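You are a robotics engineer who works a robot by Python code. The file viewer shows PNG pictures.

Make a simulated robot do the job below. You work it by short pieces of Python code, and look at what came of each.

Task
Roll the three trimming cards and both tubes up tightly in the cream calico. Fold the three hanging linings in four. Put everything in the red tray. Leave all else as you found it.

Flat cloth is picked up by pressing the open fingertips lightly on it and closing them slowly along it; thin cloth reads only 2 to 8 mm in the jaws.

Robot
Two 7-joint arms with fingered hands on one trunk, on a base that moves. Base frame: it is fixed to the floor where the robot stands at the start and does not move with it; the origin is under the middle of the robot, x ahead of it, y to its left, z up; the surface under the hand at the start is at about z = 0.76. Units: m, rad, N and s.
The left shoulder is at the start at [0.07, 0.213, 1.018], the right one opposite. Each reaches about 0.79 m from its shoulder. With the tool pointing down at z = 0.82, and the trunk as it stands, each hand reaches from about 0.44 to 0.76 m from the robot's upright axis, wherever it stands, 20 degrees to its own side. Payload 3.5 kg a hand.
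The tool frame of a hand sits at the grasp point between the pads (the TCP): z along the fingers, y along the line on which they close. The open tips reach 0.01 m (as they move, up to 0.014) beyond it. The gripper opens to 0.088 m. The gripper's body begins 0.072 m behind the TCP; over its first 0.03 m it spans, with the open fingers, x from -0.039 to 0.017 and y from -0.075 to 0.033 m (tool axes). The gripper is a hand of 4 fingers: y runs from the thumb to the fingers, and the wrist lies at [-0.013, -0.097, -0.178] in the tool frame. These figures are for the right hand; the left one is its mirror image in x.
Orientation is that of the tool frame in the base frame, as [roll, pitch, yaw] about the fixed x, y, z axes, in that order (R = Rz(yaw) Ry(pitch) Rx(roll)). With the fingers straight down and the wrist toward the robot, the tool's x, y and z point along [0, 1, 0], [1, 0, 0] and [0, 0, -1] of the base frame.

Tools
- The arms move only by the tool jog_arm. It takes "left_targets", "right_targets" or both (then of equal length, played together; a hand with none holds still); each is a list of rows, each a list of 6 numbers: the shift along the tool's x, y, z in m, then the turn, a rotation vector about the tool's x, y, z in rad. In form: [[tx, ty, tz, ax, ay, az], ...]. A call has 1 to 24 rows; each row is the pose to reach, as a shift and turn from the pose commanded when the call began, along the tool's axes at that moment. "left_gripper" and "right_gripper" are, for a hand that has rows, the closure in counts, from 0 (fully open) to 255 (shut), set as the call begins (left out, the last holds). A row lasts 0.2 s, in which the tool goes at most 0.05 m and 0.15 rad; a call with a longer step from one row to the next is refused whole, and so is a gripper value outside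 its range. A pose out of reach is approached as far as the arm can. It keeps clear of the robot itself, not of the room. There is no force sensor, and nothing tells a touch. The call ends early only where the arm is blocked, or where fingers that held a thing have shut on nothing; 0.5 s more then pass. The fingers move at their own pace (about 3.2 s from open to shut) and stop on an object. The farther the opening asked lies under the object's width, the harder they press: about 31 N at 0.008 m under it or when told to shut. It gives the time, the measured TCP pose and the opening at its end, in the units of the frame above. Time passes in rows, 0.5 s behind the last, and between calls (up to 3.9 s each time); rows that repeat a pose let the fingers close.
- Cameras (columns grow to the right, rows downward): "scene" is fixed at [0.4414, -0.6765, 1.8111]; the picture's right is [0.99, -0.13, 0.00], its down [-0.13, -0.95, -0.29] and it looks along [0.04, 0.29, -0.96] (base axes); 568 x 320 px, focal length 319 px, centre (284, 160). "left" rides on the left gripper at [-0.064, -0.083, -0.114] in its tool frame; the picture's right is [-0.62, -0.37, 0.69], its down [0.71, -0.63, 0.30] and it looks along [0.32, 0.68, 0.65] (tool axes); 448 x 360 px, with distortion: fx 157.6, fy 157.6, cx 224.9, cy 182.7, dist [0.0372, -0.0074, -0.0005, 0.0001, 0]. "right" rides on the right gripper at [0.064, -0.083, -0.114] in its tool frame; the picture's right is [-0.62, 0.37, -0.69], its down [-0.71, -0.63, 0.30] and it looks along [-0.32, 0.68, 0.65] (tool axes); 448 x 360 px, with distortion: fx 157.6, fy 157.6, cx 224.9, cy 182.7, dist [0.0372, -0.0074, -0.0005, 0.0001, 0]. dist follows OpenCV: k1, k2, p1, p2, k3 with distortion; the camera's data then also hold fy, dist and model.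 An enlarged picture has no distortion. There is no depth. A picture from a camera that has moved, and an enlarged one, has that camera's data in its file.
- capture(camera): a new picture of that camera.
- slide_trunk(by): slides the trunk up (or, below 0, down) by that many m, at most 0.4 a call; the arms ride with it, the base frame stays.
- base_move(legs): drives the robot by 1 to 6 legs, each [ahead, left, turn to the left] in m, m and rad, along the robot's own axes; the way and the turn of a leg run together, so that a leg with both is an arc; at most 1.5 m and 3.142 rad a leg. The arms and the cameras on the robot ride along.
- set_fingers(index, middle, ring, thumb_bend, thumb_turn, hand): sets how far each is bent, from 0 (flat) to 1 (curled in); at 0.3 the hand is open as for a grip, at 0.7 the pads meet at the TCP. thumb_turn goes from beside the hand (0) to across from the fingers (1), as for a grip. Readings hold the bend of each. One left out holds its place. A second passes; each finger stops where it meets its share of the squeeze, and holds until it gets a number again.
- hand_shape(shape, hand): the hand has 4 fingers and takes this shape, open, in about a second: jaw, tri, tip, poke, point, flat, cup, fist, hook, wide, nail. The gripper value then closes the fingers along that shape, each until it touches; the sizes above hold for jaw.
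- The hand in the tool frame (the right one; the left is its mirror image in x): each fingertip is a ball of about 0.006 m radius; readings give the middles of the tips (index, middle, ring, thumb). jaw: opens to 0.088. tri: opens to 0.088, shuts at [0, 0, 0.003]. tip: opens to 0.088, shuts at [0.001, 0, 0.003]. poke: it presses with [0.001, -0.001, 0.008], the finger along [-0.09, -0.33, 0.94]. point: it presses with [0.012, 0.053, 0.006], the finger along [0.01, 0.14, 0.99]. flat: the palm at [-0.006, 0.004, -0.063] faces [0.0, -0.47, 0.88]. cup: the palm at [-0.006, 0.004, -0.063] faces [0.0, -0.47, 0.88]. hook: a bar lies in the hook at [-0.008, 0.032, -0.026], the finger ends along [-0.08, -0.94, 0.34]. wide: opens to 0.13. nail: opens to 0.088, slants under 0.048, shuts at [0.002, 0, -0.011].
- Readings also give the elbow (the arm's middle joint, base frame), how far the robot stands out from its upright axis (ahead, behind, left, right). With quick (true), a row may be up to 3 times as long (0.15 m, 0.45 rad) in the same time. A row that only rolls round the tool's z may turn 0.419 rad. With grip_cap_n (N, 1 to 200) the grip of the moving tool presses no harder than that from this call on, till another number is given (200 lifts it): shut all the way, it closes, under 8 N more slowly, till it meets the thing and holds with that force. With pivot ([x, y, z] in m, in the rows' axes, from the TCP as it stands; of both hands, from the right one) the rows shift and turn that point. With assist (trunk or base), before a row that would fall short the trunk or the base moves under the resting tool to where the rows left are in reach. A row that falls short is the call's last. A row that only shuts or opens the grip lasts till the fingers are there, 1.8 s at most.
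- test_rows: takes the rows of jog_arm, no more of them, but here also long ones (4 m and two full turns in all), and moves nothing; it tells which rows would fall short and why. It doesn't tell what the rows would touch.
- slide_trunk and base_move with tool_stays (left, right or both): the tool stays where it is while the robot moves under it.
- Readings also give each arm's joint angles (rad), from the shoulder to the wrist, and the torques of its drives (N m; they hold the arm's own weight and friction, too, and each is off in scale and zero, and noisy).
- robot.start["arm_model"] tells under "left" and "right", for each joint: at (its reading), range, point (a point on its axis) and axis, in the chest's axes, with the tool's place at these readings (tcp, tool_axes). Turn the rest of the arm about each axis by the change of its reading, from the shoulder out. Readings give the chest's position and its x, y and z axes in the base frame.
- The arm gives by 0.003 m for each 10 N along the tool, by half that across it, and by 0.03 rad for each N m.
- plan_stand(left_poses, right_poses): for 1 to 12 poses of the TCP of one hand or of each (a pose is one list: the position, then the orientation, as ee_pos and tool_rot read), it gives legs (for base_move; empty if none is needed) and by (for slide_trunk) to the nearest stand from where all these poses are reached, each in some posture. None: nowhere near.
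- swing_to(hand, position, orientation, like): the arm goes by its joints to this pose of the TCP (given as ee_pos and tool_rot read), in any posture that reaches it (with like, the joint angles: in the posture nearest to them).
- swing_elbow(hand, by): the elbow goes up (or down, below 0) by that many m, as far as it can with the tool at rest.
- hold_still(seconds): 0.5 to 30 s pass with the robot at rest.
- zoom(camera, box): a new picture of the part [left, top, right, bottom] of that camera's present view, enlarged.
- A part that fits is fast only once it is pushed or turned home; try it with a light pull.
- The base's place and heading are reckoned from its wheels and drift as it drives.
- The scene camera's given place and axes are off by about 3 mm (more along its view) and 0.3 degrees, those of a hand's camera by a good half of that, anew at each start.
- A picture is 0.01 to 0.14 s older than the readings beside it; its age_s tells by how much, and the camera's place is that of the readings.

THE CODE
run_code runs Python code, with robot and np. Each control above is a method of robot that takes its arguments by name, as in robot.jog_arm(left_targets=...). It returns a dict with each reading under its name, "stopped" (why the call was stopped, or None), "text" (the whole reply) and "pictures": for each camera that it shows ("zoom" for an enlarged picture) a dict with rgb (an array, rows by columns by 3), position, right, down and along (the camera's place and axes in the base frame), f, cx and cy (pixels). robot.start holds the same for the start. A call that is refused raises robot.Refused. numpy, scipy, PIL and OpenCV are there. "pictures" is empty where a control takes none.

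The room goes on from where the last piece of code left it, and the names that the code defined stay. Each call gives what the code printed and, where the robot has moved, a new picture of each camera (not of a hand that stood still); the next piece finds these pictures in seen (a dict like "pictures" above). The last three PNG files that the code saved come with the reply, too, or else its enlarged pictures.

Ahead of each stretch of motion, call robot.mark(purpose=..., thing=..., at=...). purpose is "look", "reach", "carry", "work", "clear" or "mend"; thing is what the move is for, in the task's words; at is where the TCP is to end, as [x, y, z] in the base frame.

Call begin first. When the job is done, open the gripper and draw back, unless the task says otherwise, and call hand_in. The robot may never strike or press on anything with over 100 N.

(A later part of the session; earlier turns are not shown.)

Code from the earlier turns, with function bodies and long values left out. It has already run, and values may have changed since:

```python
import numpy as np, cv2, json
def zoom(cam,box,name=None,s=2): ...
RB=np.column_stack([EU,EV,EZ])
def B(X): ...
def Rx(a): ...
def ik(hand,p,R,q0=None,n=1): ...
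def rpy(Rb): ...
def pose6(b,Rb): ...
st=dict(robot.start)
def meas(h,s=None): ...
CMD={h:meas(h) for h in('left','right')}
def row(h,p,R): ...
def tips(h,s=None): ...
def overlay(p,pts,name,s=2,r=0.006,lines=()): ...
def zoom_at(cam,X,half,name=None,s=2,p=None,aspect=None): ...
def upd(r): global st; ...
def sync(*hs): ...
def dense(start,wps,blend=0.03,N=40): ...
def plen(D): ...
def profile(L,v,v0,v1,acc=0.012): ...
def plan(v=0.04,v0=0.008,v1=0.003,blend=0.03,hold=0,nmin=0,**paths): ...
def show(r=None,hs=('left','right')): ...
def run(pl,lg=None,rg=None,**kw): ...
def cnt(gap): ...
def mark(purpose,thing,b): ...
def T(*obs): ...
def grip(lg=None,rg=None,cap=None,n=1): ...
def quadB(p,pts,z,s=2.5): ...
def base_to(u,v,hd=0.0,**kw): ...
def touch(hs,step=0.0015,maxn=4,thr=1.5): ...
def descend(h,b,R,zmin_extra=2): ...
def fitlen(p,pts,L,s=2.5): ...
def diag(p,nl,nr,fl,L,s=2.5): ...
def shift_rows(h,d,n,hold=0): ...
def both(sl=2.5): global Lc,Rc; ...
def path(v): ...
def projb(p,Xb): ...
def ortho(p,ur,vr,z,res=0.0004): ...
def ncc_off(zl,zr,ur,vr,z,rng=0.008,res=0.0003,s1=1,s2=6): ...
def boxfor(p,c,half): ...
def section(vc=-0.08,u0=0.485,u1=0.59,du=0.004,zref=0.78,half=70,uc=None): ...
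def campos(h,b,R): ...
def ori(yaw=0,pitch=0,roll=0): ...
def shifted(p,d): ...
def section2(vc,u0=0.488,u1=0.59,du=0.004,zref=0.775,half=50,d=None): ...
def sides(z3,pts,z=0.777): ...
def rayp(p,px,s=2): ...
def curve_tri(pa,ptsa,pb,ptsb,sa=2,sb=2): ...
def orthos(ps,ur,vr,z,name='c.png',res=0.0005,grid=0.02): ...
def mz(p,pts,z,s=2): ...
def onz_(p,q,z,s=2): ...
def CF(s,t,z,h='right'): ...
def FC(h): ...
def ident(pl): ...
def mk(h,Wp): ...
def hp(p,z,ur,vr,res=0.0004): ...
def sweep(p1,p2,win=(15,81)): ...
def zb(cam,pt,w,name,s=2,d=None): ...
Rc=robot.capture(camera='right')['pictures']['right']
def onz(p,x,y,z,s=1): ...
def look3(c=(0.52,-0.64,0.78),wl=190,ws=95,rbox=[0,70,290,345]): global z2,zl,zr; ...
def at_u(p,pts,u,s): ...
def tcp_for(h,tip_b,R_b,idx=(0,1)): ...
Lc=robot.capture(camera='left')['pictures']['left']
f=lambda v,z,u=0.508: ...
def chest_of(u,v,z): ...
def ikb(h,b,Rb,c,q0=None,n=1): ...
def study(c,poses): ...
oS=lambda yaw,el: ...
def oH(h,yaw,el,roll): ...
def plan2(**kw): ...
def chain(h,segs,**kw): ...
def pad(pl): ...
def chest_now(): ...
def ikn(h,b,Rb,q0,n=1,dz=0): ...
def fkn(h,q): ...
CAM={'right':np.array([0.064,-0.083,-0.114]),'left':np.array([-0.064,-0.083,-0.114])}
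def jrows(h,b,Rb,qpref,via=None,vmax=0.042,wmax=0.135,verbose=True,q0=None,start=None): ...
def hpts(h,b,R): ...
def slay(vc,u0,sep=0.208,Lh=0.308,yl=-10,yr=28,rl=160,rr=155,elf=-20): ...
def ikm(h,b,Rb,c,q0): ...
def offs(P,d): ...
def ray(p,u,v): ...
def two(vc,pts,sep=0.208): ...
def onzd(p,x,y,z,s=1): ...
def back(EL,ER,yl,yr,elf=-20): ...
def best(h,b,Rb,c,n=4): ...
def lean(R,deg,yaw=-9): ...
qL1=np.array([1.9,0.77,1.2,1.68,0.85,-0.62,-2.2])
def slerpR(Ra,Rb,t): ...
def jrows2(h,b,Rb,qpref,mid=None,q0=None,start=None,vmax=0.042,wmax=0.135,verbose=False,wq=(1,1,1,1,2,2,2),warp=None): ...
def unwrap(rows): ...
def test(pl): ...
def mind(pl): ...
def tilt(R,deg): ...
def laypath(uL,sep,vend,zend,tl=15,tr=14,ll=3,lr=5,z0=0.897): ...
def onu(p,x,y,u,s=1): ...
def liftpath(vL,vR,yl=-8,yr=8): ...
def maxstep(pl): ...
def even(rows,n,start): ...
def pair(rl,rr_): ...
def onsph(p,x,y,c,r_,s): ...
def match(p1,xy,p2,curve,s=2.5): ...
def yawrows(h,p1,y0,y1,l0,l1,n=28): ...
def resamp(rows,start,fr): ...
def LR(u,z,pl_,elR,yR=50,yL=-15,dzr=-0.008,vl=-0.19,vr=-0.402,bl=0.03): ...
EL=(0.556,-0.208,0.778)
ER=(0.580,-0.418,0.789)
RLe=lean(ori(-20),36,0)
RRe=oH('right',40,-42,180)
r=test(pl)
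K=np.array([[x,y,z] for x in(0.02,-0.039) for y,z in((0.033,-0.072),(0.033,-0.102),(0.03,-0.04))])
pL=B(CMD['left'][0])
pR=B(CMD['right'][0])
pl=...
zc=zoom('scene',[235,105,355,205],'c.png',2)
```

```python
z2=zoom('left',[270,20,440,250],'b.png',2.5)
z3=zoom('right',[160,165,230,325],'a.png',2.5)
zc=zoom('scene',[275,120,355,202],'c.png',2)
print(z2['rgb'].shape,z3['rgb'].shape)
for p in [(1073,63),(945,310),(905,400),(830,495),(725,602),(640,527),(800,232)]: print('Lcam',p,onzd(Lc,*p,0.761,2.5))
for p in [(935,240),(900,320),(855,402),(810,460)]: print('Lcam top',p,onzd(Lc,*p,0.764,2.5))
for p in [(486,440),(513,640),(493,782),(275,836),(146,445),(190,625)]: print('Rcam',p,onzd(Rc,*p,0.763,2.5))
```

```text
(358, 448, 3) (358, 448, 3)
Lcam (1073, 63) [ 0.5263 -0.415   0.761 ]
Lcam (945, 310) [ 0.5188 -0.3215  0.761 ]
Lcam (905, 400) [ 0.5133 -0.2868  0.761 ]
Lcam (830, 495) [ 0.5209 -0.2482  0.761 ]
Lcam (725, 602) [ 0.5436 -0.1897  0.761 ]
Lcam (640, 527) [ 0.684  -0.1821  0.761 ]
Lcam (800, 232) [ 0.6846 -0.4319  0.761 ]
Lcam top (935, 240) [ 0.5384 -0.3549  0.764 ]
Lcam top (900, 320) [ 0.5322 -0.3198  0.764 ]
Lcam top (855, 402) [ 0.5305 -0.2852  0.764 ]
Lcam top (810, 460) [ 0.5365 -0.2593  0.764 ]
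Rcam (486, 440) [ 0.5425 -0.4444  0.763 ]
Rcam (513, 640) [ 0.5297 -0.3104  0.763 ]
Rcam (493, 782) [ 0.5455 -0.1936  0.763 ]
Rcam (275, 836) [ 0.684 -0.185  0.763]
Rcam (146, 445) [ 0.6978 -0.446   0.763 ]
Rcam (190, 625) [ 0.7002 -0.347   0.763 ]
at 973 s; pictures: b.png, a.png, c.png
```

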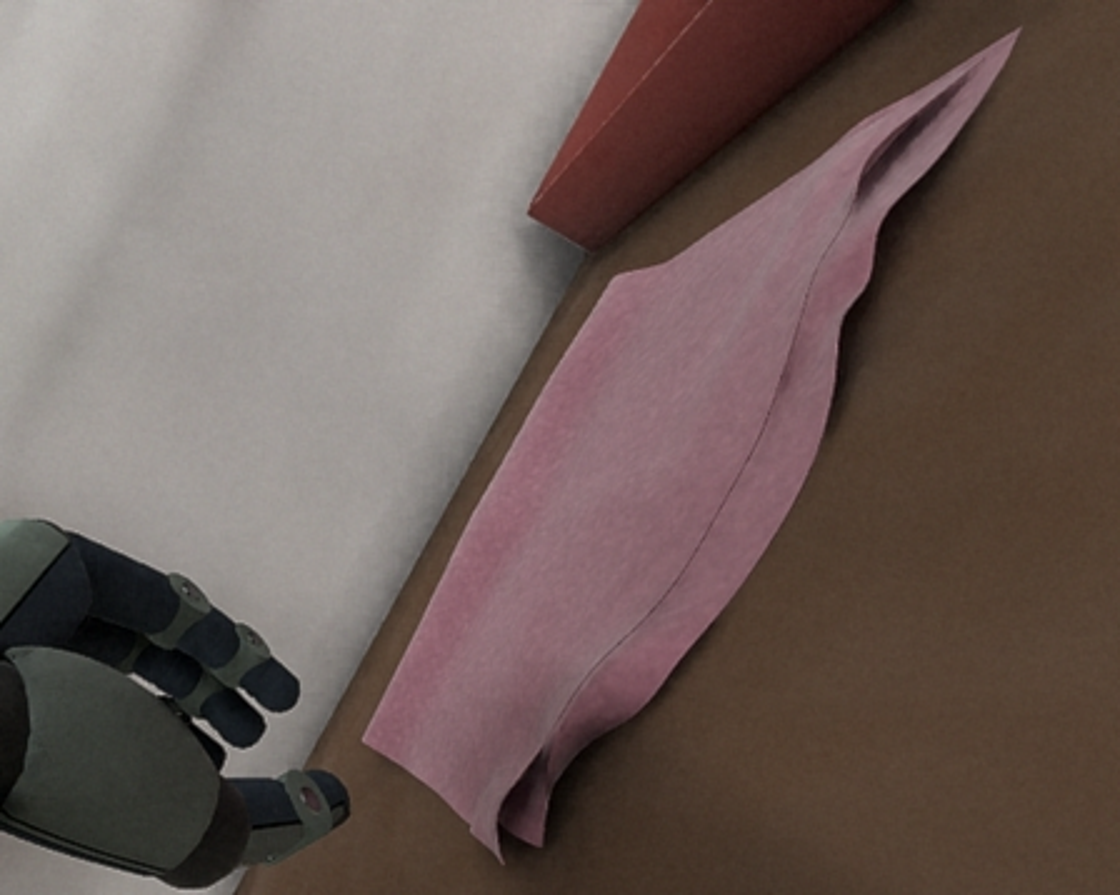

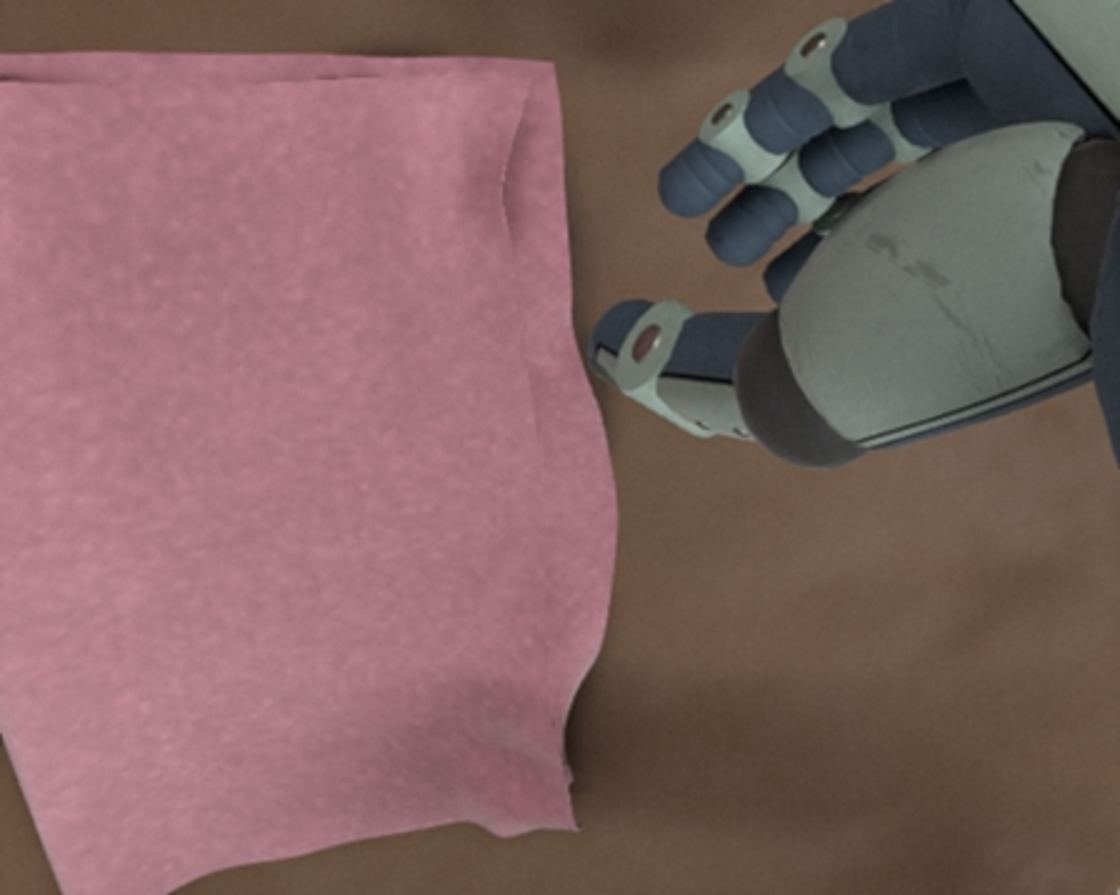

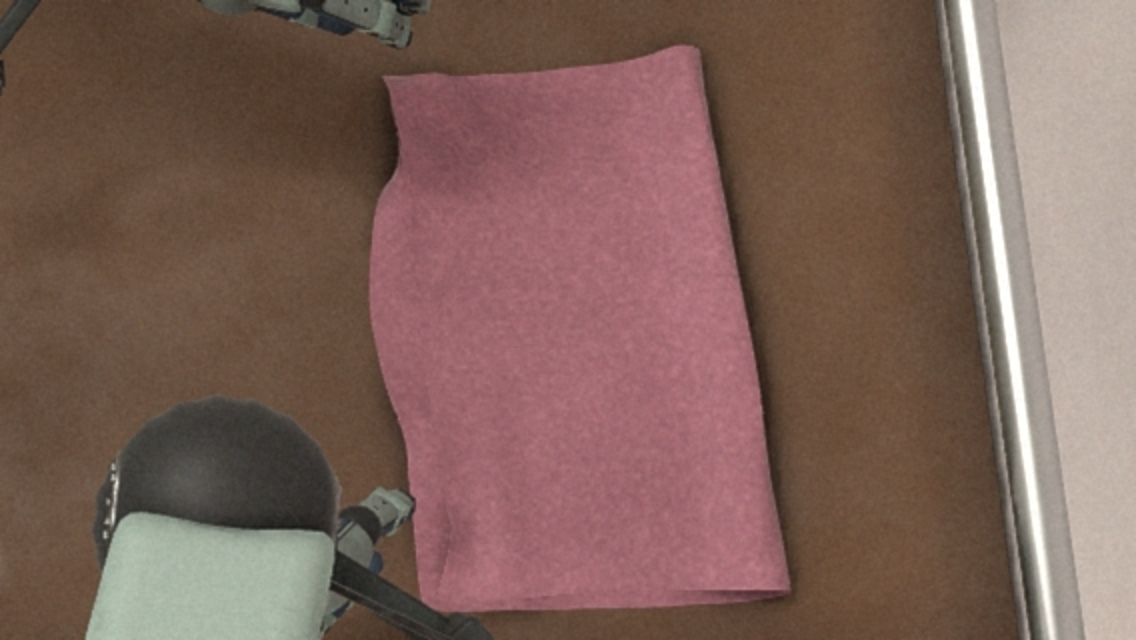

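```python
for p in [(385,76),(372,300),(385,370),(400,415),(420,605),(450,612),(690,46),(640,60),(790,592),(700,604),(748,320)]: print(p,onz(zc,*p,0.763,2))
c=chest_now()[0];qR1=np.array([1.9,-.15,.9,1,.3,-.5,-1.35])
for dz in (0,-0.1,-0.15,-0.2):
    print('dz',dz)
    for h,b,R,q0 in [('left',(0.546,-0.322,0.762),lean(ori(-90),3,0),qL1),('right',(0.665,-0.327,0.763),lean(ori(88),5,0),qR1),('left',(0.56,-0.35,0.93),lean(ori(-90),5,0),qL1),('left',(0.59,-0.62,0.781),tilt(lean(ori(-90),10,0),15),qL1),('right',(0.709,-0.626,0.781),tilt(lean(ori(90),10,0),14),qR1)]:
        e,q,m,j=ikm(h,b,R,c+[0,0,dz],q0);print('  ',h,b,'e %.3f'%e,q.round(2),'m %.2f j%d'%(m,j))
```

```text
(385, 76) [ 0.545 -0.203  0.763]
(372, 300) [ 0.533 -0.309  0.763]
(385, 370) [ 0.537 -0.342  0.763]
(400, 415) [ 0.543 -0.362  0.763]
(420, 605) [ 0.547 -0.446  0.763]
(450, 612) [ 0.559 -0.449  0.763]
(690, 46) [ 0.684 -0.195  0.763]
(640, 60) [ 0.661 -0.201  0.763]
(790, 592) [ 0.704 -0.448  0.763]
(700, 604) [ 0.665 -0.451  0.763]
(748, 320) [ 0.698 -0.326  0.763]
dz 0
   left (0.546, -0.322, 0.762) e 0.000 [ 1.25  0.53  1.12  1.22  0.42 -0.38 -2.35] m 0.66 j7
   right (0.665, -0.327, 0.763) e 0.042 [ 1.12 -0.31  0.6   0.2   0.   -0.62 -1.64] m 0.09 j2
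   left (0.56, -0.35, 0.93) e 0.000 [ 1.62  0.64  1.2   1.6   0.64 -0.32 -2.11] m 0.83 j5
   left (0.59, -0.62, 0.781) e 0.036 [ 1.2  -0.38  1.13  0.52  0.6  -0.13 -2.17] m 0.02 j2
   right (0.709, -0.626, 0.781) e 0.040 [ 1.1   0.25  1.06  0.2   0.   -1.04 -2.23] m 0.16 j4
dz -0.1
   left (0.546, -0.322, 0.762) e 0.000 [ 1.49  0.67  1.14  1.52  0.56 -0.34 -2.22] m 0.78 j7
   right (0.665, -0.327, 0.763) e 0.010 [ 1.3  -0.33  0.57  0.21 -0.   -0.83 -1.48] m 0.07 j2
   left (0.56, -0.35, 0.93) e 0.000 [ 1.83  0.68  1.27  1.68  0.78 -0.43 -1.99] m 0.69 j5
   left (0.59, -0.62, 0.781) e 0.018 [ 1.46 -0.38  1.16  0.66  0.76 -0.24 -2.  ] m 0.02 j2
   right (0.709, -0.626, 0.781) e 0.010 [ 1.26  0.27  0.99  0.21  0.   -1.23 -2.09] m 0.17 j4
dz -0.15
   left (0.546, -0.322, 0.762) e 0.000 [ 1.6   0.71  1.17  1.61  0.63 -0.35 -2.15] m 0.84 j5
   right (0.665, -0.327, 0.763) e 0.001 [ 1.45 -0.3   0.59  0.34 -0.   -0.86 -1.42] m 0.10 j2
   left (0.56, -0.35, 0.93) e 0.000 [ 1.93  0.68  1.3   1.67  0.85 -0.51 -1.94] m 0.62 j5
   left (0.59, -0.62, 0.781) e 0.013 [ 1.6  -0.38  1.13  0.73  0.79 -0.33 -1.9 ] m 0.02 j2
   right (0.709, -0.626, 0.781) e 0.000 [ 1.4   0.34  0.95  0.36 -0.   -1.24 -2.02] m 0.33 j4
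dz -0.2
   left (0.546, -0.322, 0.762) e 0.000 [ 1.71  0.74  1.2   1.68  0.7  -0.39 -2.09] m 0.76 j5
   right (0.665, -0.327, 0.763) e 0.000 [ 1.63 -0.23  0.72  0.58  0.14 -0.81 -1.49] m 0.17 j2
   left (0.56, -0.35, 0.93) e 0.000 [ 2.06  0.65  1.28  1.64  0.87 -0.62 -1.89] m 0.60 j5
   left (0.59, -0.62, 0.781) e 0.011 [ 1.74 -0.38  1.1   0.79  0.78 -0.44 -1.79] m 0.02 j2
   right (0.709, -0.626, 0.781) e 0.000 [ 1.57  0.44  0.88  0.61 -0.01 -1.16 -1.94] m 0.58 j4
at 973 s; pictures: none, as the robot has not moved
```

```python
for dv in (0,-0.02,-0.04):
  for dz in (-0.2,-0.25):
    out=[]
    for h,b,R,q0 in [('left',(0.546,-0.322,0.762),lean(ori(-90),3,0),qL1),('right',(0.66,-0.327,0.763),lean(ori(88),5,0),qR1),('right',(0.67,-0.35,0.93),lean(ori(88),7,0),qR1),('left',(0.595,-0.62,0.781),tilt(lean(ori(-90),12,0),15),qL1),('left',(0.595,-0.62,0.781),tilt(lean(ori(-90),12,0),8),qL1),('left',(0.595,-0.615,0.84),tilt(lean(ori(-90),12,0),12),qL1),('right',(0.709,-0.626,0.781),tilt(lean(ori(90),10,0),14),qR1)]:
        e,q,m,j=ikm(h,b,R,c+[0,dv,dz],q0);out.append('%s e%.3f m%.2f j%d'%(h[0],e,m,j))
    print(dv,dz,' | '.join(out))
```

```text
0 -0.2 l e0.000 m0.76 j5 | r e0.000 m0.20 j2 | r e0.000 m0.28 j2 | l e0.010 m0.02 j2 | l e0.000 m0.08 j2 | l e0.000 m0.03 j2 | r e0.000 m0.58 j4
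0 -0.25 l e0.000 m0.69 j5 | r e0.000 m0.23 j2 | r e0.000 m0.25 j2 | l e0.009 m0.02 j2 | l e0.000 m0.09 j2 | l e0.000 m0.02 j2 | r e0.000 m0.68 j4
-0.02 -0.2 l e0.000 m0.75 j5 | r e0.000 m0.11 j2 | r e0.000 m0.21 j2 | l e0.000 m0.02 j2 | l e0.000 m0.18 j2 | l e0.000 m0.12 j2 | r e0.000 m0.63 j4
-0.02 -0.25 l e0.000 m0.68 j5 | r e0.000 m0.15 j2 | r e0.000 m0.18 j2 | l e0.000 m0.03 j2 | l e0.000 m0.18 j2 | l e0.000 m0.11 j2 | r e0.000 m0.73 j4
-0.04 -0.2 l e0.000 m0.74 j5 | r e0.002 m0.02 j2 | r e0.000 m0.14 j2 | l e0.000 m0.12 j2 | l e0.000 m0.26 j2 | l e0.000 m0.21 j2 | r e0.000 m0.67 j4
-0.04 -0.25 l e0.000 m0.66 j5 | r e0.000 m0.06 j2 | r e0.001 m0.09 j2 | l e0.000 m0.12 j2 | l e0.000 m0.26 j2 | l e0.000 m0.19 j2 | r e0.000 m0.76 j4
at 973 s; pictures: none, as the robot has not moved
```

```python
ok=True
for h in ('left','right'):
    e,q,m,j=ikm(h,B(CMD[h][0]),RB.T@CMD[h][1],c+[0,0,-0.2],np.array(st[h+'_joint angles']));print(h,round(e,4),q.round(2),round(m,2),j);ok&=e<0.002 and m>0.08
if ok:
    mark('reach','pink lining',(0.546,-0.322,0.80))
    r=upd(robot.slide_trunk(by=-0.2,tool_stays='both'));show(r);sync()
    RLp=lean(ori(-90),3,0);RRp=tilt(lean(ori(88),5,0),2)
    rl,_=jrows2('left',(0.546,-0.322,0.80),RLp,qL1,mid=(0.525,-0.25,0.85),verbose=True)
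    rr,_=jrows2('right',(0.66,-0.329,0.80),RRp,qR1,mid=(0.62,-0.41,0.89),verbose=True)
    pl=pair(rl,rr);print(len(pl['left']),np.array(mind(pl)));r=test(pl)
```

```text
left 0.0001 [ 2.23  1.3   0.18  2.44 -0.59  0.71 -2.07] 0.08 4
right 0.0 [ 2.13  0.16  1.1   1.88  0.95 -0.26  2.6 ] 0.4 7
at 973 s; pictures: none, as the robot has not moved
```

```python
RLp=lean(ori(-90),3,0);RRp=tilt(lean(ori(88),5,0),2)
rl,_=jrows2('left',(0.546,-0.315,0.82),RLp,np.array([1.25,0.53,1.12,1.22,0.42,-0.38,-2.35]),mid=(0.525,-0.245,0.85),verbose=True)
rr,_=jrows2('right',(0.635,-0.36,0.88),RRp,np.array([1.5,-0.1,0.8,0.8,0.1,-0.5,-1.5]),mid=(0.59,-0.43,0.90),verbose=True)
pl=pair(rl,rr);print(len(pl['left']),np.array(mind(pl)));r=test(pl)
```

```text
left e 0.0000 q1 [ 1.39  0.64  1.14  1.41  0.51 -0.35 -2.3 ] n 13
  tcp [ 0.525 -0.202  0.838] cam [ 0.377 -0.225  0.874] wrist [ 0.36 -0.15  0.94] elbow [ 0.32 -0.01  1.15] [ 1.26  0.85  0.43  1.83 -1.23  0.57 -2.14]
  tcp [ 0.523 -0.231  0.85 ] cam [ 0.378 -0.208  0.898] wrist [ 0.39 -0.14  0.97] elbow [0.29 0.02 1.18] [ 1.37  1.04  0.64  1.9  -0.67  0.25 -2.19]
  tcp [ 0.528 -0.26   0.847] cam [ 0.402 -0.197  0.912] wrist [ 0.44 -0.14  0.99] elbow [0.3  0.01 1.19] [ 1.44  1.02  0.82  1.83 -0.2  -0.   -2.23]
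  tcp [ 0.537 -0.291  0.834] cam [ 0.445 -0.208  0.927] wrist [ 0.51 -0.18  1.  ] elbow [ 0.35 -0.03  1.19] [ 1.44  0.82  1.01  1.63  0.24 -0.22 -2.26]
  tcp [ 0.546 -0.315  0.82 ] cam [ 0.476 -0.232  0.93 ] wrist [ 0.55 -0.22  1.  ] elbow [ 0.38 -0.07  1.18] [ 1.39  0.64  1.14  1.41  0.51 -0.35 -2.3 ]
  tcp [ 0.546 -0.315  0.82 ] cam [ 0.476 -0.232  0.93 ] wrist [ 0.55 -0.22  1.  ] elbow [ 0.38 -0.07  1.18] [ 1.39  0.64  1.14  1.41  0.51 -0.35 -2.3 ]
right e 0.0000 q1 [ 1.55 -0.07  0.74  0.84  0.07 -0.57 -1.6 ] n 32
  tcp [ 0.527 -0.429  0.845] cam [ 0.549 -0.495  0.983] wrist [ 0.47 -0.47  1.04] elbow [ 0.42 -0.68  1.19] [1.44 0.19 1.22 1.6  1.03 0.27 2.18]
  tcp [ 0.543 -0.435  0.863] cam [ 0.579 -0.487  1.005] wrist [ 0.49 -0.49  1.05] elbow [ 0.43 -0.7   1.22] [1.53 0.24 1.15 1.61 0.95 0.17 1.78]
  tcp [ 0.558 -0.438  0.879] cam [ 0.601 -0.472  1.024] wrist [ 0.52 -0.51  1.06] elbow [ 0.42 -0.71  1.23] [1.6  0.27 1.09 1.57 0.85 0.06 1.33]
  tcp [ 0.573 -0.437  0.891] cam [ 0.611 -0.455  1.04 ] wrist [ 0.54 -0.52  1.07] elbow [ 0.42 -0.71  1.25] [ 1.65  0.28  1.03  1.5   0.74 -0.05  0.88]
  tcp [ 0.586 -0.432  0.898] cam [ 0.608 -0.44   1.051] wrist [ 0.56 -0.53  1.08] elbow [ 0.42 -0.7   1.25] [ 1.67  0.26  0.97  1.41  0.63 -0.14  0.47]
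  tcp [ 0.597 -0.425  0.902] cam [ 0.597 -0.428  1.057] wrist [ 0.59 -0.53  1.08] elbow [ 0.43 -0.69  1.25] [ 1.67  0.21  0.92  1.31  0.52 -0.24  0.06]
  tcp [ 0.607 -0.415  0.902] cam [ 0.581 -0.422  1.055] wrist [ 0.6  -0.52  1.08] elbow [ 0.43 -0.68  1.25] [ 1.67  0.16  0.88  1.21  0.42 -0.32 -0.3 ]
  tcp [ 0.615 -0.403  0.9  ] cam [ 0.566 -0.423  1.045] wrist [ 0.61 -0.51  1.07] elbow [ 0.43 -0.66  1.24] [ 1.65  0.1   0.85  1.11  0.32 -0.39 -0.65]
  tcp [ 0.623 -0.39   0.895] cam [ 0.556 -0.429  1.028] wrist [ 0.62 -0.49  1.07] elbow [ 0.43 -0.64  1.23] [ 1.62  0.04  0.81  1.02  0.23 -0.46 -1.  ]
  tcp [ 0.63  -0.374  0.888] cam [ 0.553 -0.438  1.006] wrist [ 0.63 -0.48  1.06] elbow [ 0.43 -0.62  1.22] [ 1.59 -0.02  0.77  0.92  0.14 -0.52 -1.33]
  tcp [ 0.634 -0.362  0.881] cam [ 0.557 -0.444  0.988] wrist [ 0.63 -0.47  1.06] elbow [ 0.43 -0.61  1.21] [ 1.56 -0.07  0.74  0.85  0.08 -0.56 -1.56]
  tcp [ 0.635 -0.36   0.88 ] cam [ 0.558 -0.444  0.985] wrist [ 0.63 -0.46  1.05] elbow [ 0.43 -0.61  1.21] [ 1.55 -0.07  0.74  0.84  0.07 -0.57 -1.6 ]
31 [0.232 0.231 0.229 0.228 0.226 0.225 0.223 0.221 0.218 0.215 0.212 0.209
 0.205 0.202 0.198 0.194 0.189 0.184 0.179 0.174 0.169 0.164 0.158 0.152
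 0.145 0.137 0.129 0.12  0.111 0.105 0.103]
31 rows: every row is in reach
at 973 s; pictures: scene
```

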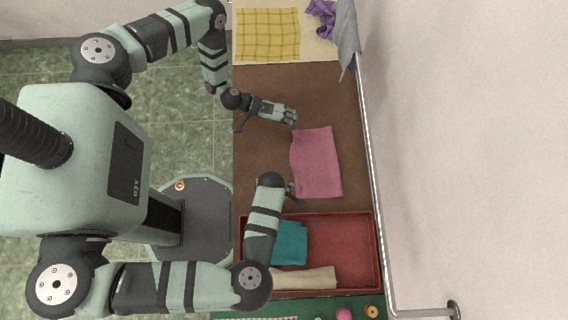

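```python
mark('reach','pink lining',(0.66,-0.329,0.79))
r=run(pl,lg=cnt(0.038),rg=cnt(0.040))
r=upd(robot.slide_trunk(by=-0.2,tool_stays='both'));show(r);sync()
pl=plan(v=0.03,left=[((0.546,-0.323,0.788),RLp)],right=[((0.66,-0.329,0.79),RRp)]);print(mind(pl));r=test(pl)
if 'every row' in r['text']:
    run(pl);both();zc=zoom('scene',[255,110,375,205],'c.png',2)
```

```text
left B [ 0.5478 -0.3148  0.8207] err mm [1.8 0.2 0.7] rot [-0.3 -0.2  0.2] gap 0.0355 q [ 1.72  0.28  0.21  1.43 -0.43 -0.36 -1.68]
right B [ 0.6354 -0.3594  0.8813] err mm [0.4 0.6 1.3] rot [ 0.   0.1 -0.2] gap 0.0382 q [ 1.6  -0.16  0.41  0.84 -0.3  -0.54 -1.25]
t 981.0 chest [0.029, -0.4439, 1.2402] stopped None
left B [ 0.5484 -0.3146  0.8216] err mm [2.4 0.4 1.6] rot [ 0.  -0.2  0.4] gap 0.0355 q [ 2.32  0.34  0.19  1.77 -0.33 -0.56 -1.52]
right B [ 0.6355 -0.3603  0.8827] err mm [ 0.5 -0.3  2.7] rot [ 0.3  0.1 -0. ] gap 0.0382 q [ 2.09 -0.06  0.55  1.12 -0.24 -0.71 -1.1 ]
t 984.7 chest [0.0277, -0.4442, 1.039] stopped None
[np.float64(0.102), np.float64(0.105), np.float64(0.107), np.float64(0.109), np.float64(0.111), np.float64(0.113)]
6 rows: every row is in reach
left B [ 0.5457 -0.323   0.7874] err mm [-0.3  0.  -0.6] rot [ 0.  -0.2 -0.1] gap 0.0355 q [ 2.23  0.31  0.19  1.76 -0.35 -0.48 -1.55]
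right B [ 0.6604 -0.329   0.7886] err mm [ 0.4  0.  -1.4] rot [ 0.1 -0.2 -0.1] gap 0.0382 q [ 1.77 -0.2   0.51  0.75 -0.23 -0.73 -1.15]
t 986.4 chest [0.0278, -0.4441, 1.0391] stopped None
at 986 s; pictures: scene, right, left, a.png, b.png, c.png
```

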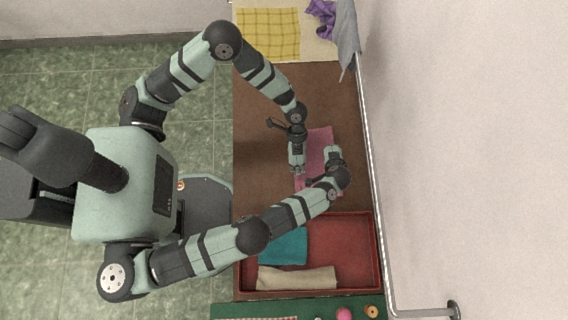

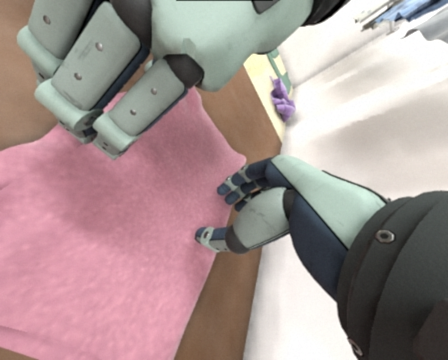

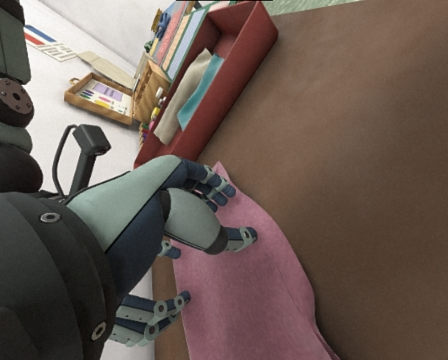

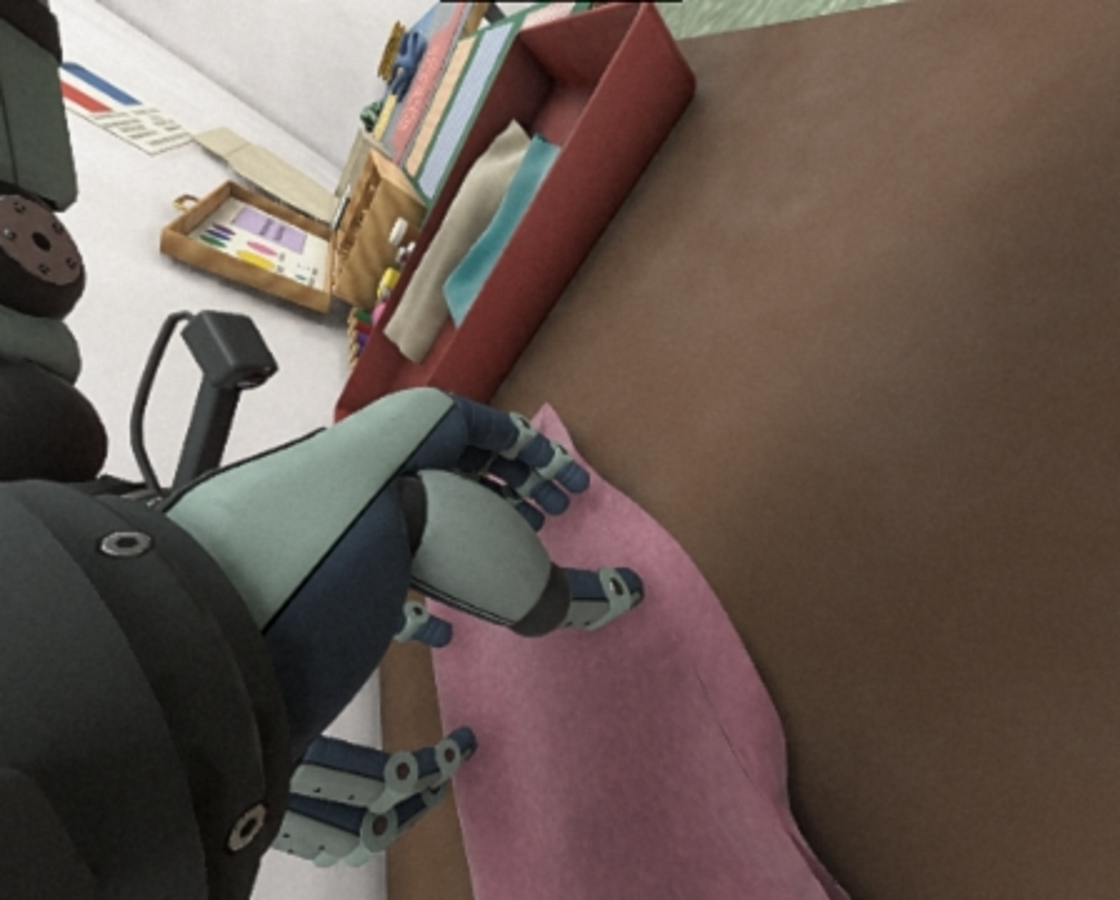

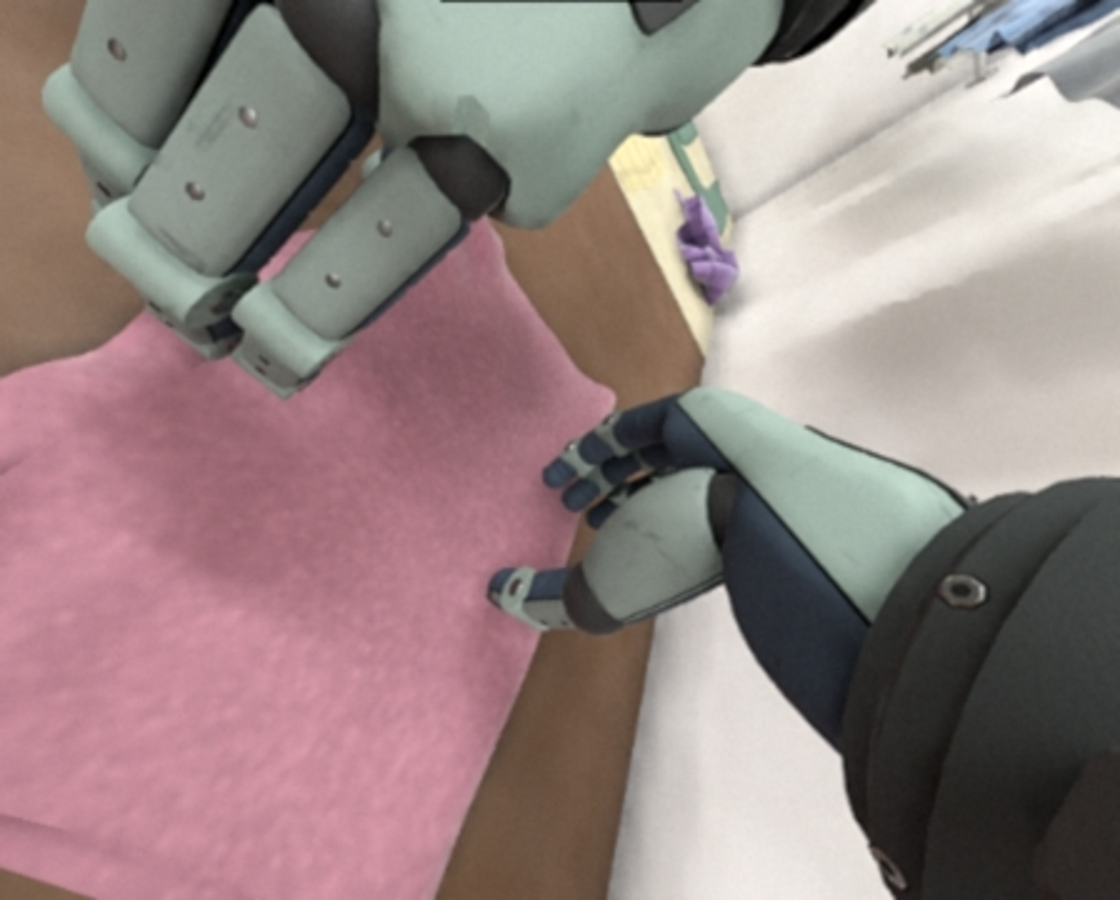

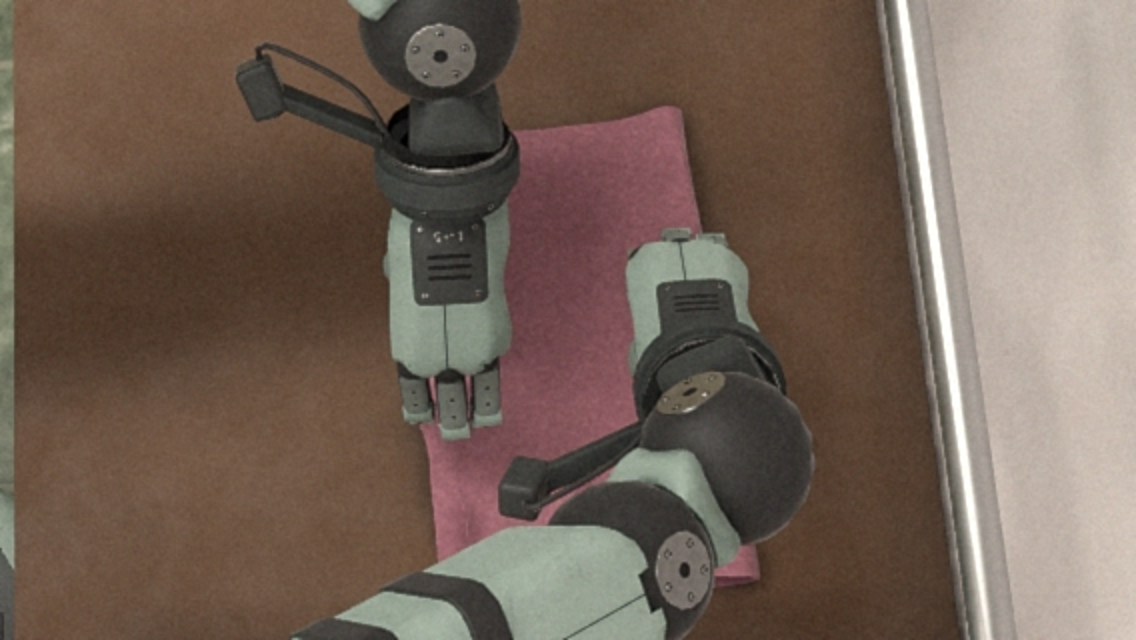

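```python
z2=zoom('left',[200,150,350,340],'a.png',2.5)
print('tips L',[B(t).round(4) for t in tips('left')]);print('tips R',[B(t).round(4) for t in tips('right')])
for p in [(547,402),(600,475),(680,545),(730,620),(780,720)]: print('low hem',p,onzd(Lc,*p,0.761,2.5))
for p in [(700,680),(745,760)]: print('top hem',p,onzd(Lc,*p,0.763,2.5))
for p in [(433,660),(472,880)]: print('fold',p,onzd(Lc,*p,0.766,2.5))
for p in [(612,398),(545,330),(535,640),(438,890),(40,880),(20,375),(90,352)]: print('Rc',p,onzd(Rc,*p,0.763,2.5))
im=np.ascontiguousarray(z2['rgb']).copy()
import cv2
g=cv2.resize(im,None,fx=2.5,fy=2.5,interpolation=cv2.INTER_CUBIC)
for t in tips('left'):
    b=B(t);b[2]=0.762;a=np.array(projb(z2,b))*2.5;cv2.circle(g,(int(a[0]),int(a[1])),5,(255,255,0),1)
from PIL import Image
Image.fromarray(g).save('a.png')
```

```text
tips L [array([ 0.5413, -0.3477,  0.7839]), array([ 0.5565, -0.3483,  0.7846]), array([ 0.5682, -0.3493,  0.7881]), array([ 0.5455, -0.2975,  0.7844])]
tips R [array([ 0.6573, -0.303 ,  0.7862]), array([ 0.671 , -0.3029,  0.7872]), array([ 0.6848, -0.3042,  0.7915]), array([ 0.6596, -0.3547,  0.7851])]
low hem (547, 402) [ 0.5427 -0.4285  0.761 ]
low hem (600, 475) [ 0.5399 -0.3576  0.761 ]
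low hem (680, 545) [ 0.528  -0.3042  0.761 ]
low hem (730, 620) [ 0.5295 -0.274   0.761 ]
low hem (780, 720) [ 0.5351 -0.2468  0.761 ]
top hem (700, 680) [ 0.5497 -0.2654  0.763 ]
top hem (745, 760) [ 0.5505 -0.2435  0.763 ]
fold (433, 660) [ 0.704  -0.3588  0.766 ]
fold (472, 880) [ 0.6969 -0.2581  0.766 ]
Rc (612, 398) [ 0.688  -0.1773  0.763 ]
Rc (545, 330) [ 0.6191 -0.1998  0.763 ]
Rc (535, 640) [ 0.7008 -0.3496  0.763 ]
Rc (438, 890) [ 0.6995 -0.4237  0.763 ]
Rc (40, 880) [ 0.6125 -0.4396  0.763 ]
Rc (20, 375) [ 0.5414 -0.3789  0.763 ]
Rc (90, 352) [ 0.5422 -0.3672  0.763 ]
at 986 s; pictures: a.png
```

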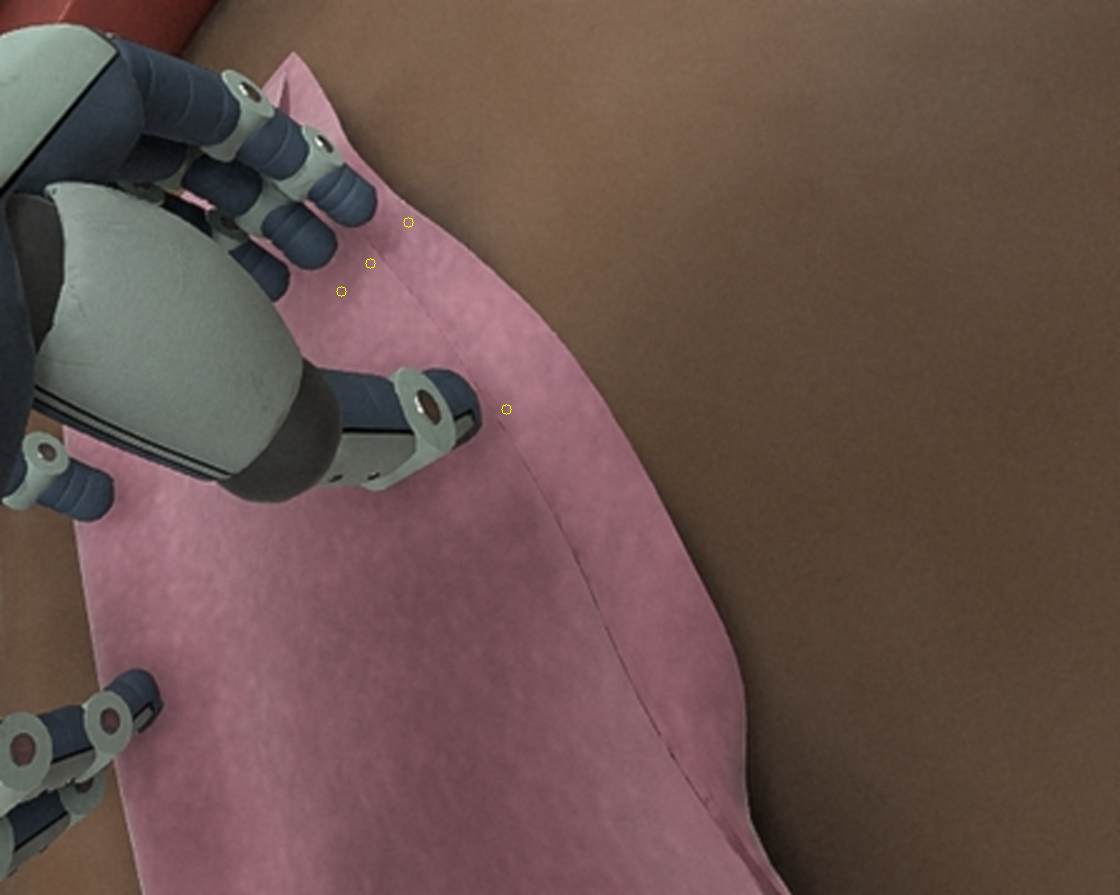

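```python
tR=[B(t) for t in tips('right')]
print('R thumb seen by L',onu(z2,88,495,tR[3][0],2.5),tR[3]);print('R index seen by L',onu(z2,138,695,tR[0][0],2.5),tR[0])
zz=zoom('scene',[280,150,325,185],'c.png',2)
p,R=meas('left')
for nme,pt in (('L tip idx',B(tips('left')[0])),('L tip mid',B(tips('left')[1]))): print(nme,np.array(projb(zz,pt))*2)
z3=zoom('right',[0,60,280,360],'b.png',2.5)
for i in range(3): print(np.array(projb(z3,B(tips('left')[i])))*2.5)
```

```text
R thumb seen by L [ 0.6596 -0.3495  0.7864] [ 0.6596 -0.3547  0.7851]
R index seen by L [ 0.6573 -0.2975  0.7837] [ 0.6573 -0.303   0.7862]
L tip idx [394.4859 318.2434]
L tip mid [477.7794 316.78  ]
[232.0338 148.3458]
[299.7758 214.5513]
[350.2644 256.5931]
at 986 s; pictures: c.png, b.png
```

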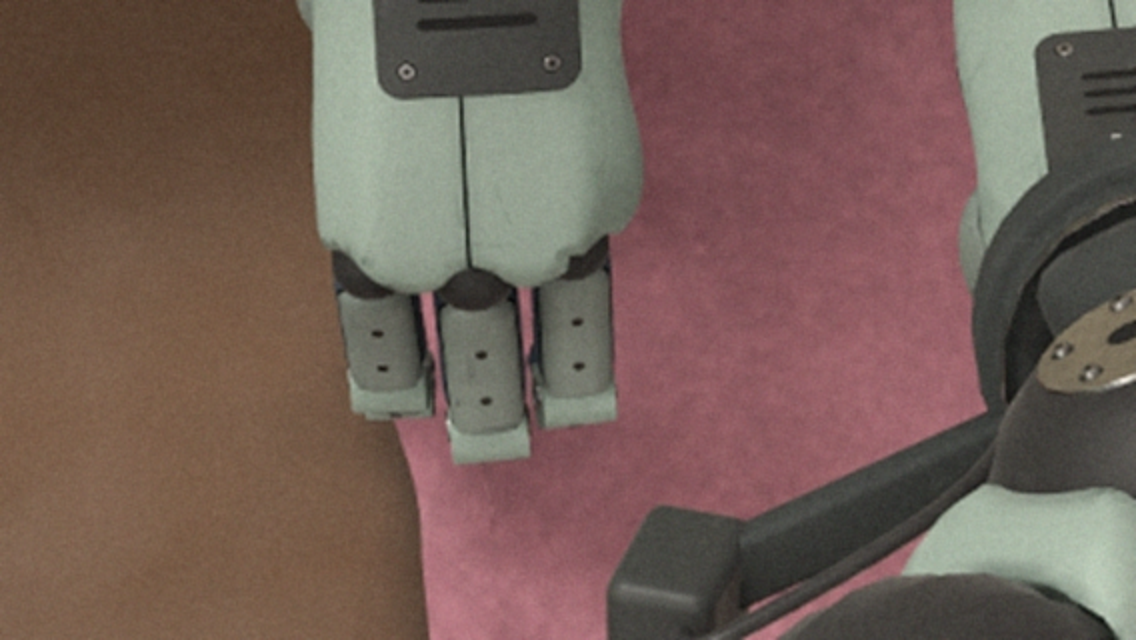

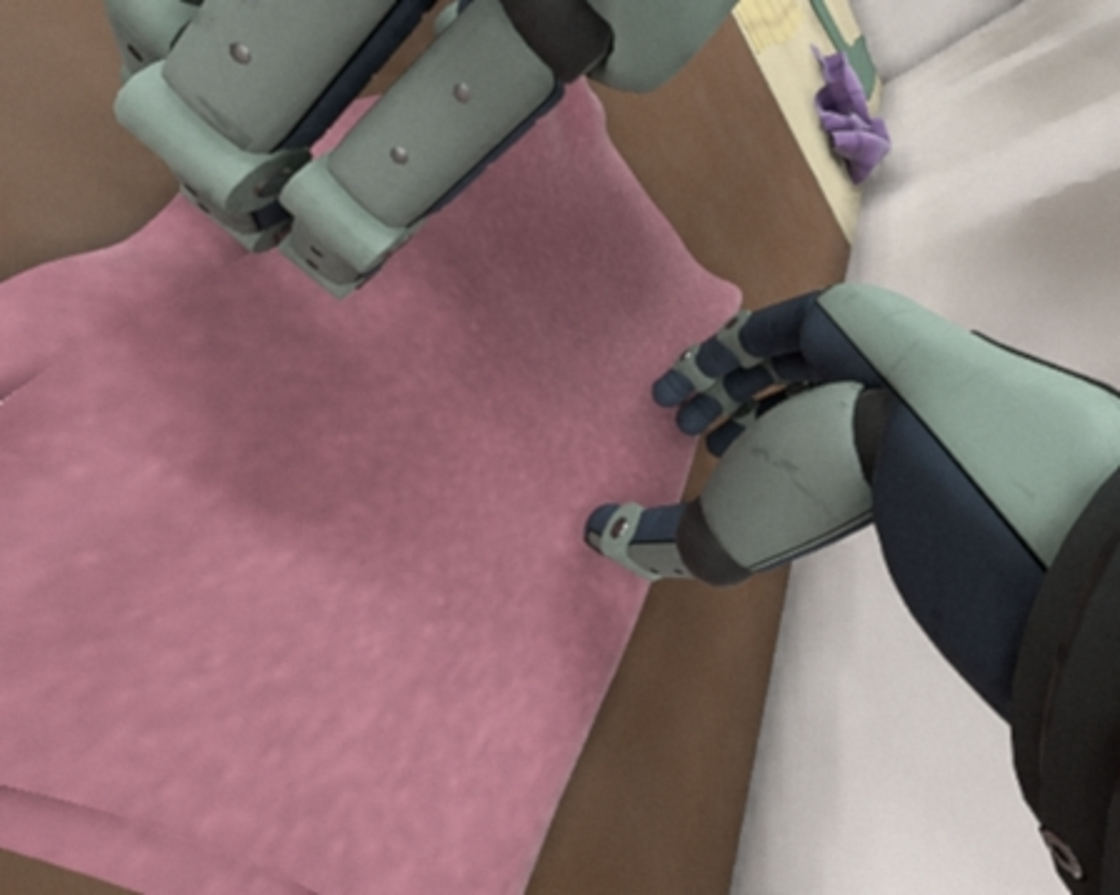

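```python
mark('reach','pink lining',(0.66,-0.324,0.763))
pl=plan(v=0.01,v1=0.002,left=[((0.5475,-0.319,0.768),RLp)],right=[((0.66,-0.324,0.770),RRp)])
run(pl)
r=touch(['left','right'],0.002,4)
print(B(CMD['left'][0]),B(CMD['right'][0]))
both()
```

```text
left B [ 0.5467 -0.3186  0.7675] err mm [-0.8  0.4 -0.5] rot [ 0.  -0.2 -0.1] gap 0.0355 q [ 2.17  0.31  0.18  1.73 -0.36 -0.47 -1.58]
right B [ 0.6604 -0.3237  0.7687] err mm [ 0.4  0.3 -1.3] rot [ 0.  -0.2 -0.1] gap 0.0382 q [ 1.7  -0.23  0.5   0.69 -0.23 -0.73 -1.16]
t 987.3 chest [0.0279, -0.444, 1.0391] stopped None
left z 0.7669 lag 1.4 dtau [-1.2 -1.2 -0.6  0.2  0.4 -0.1 -0.1] [[-0.0045, 0.0247, 0.0032], [0.0107, 0.0253, 0.0034], [0.0226, 0.0263, 0.0006], [-0.0004, -0.0255, 0.003]]
right z 0.7679 lag 1.2 dtau [-2.1 -1.2 -0.2 -0.1  0.3 -0.2  0. ] [[0.0044, 0.0257, 0.0031], [-0.0094, 0.0264, 0.0033], [-0.0235, 0.0258, 0.0002], [0.0001, -0.026, 0.0026]]
[ 0.5475 -0.319   0.766 ] [ 0.66  -0.324  0.768]
at 988 s; pictures: scene, right, left, a.png, b.png
```

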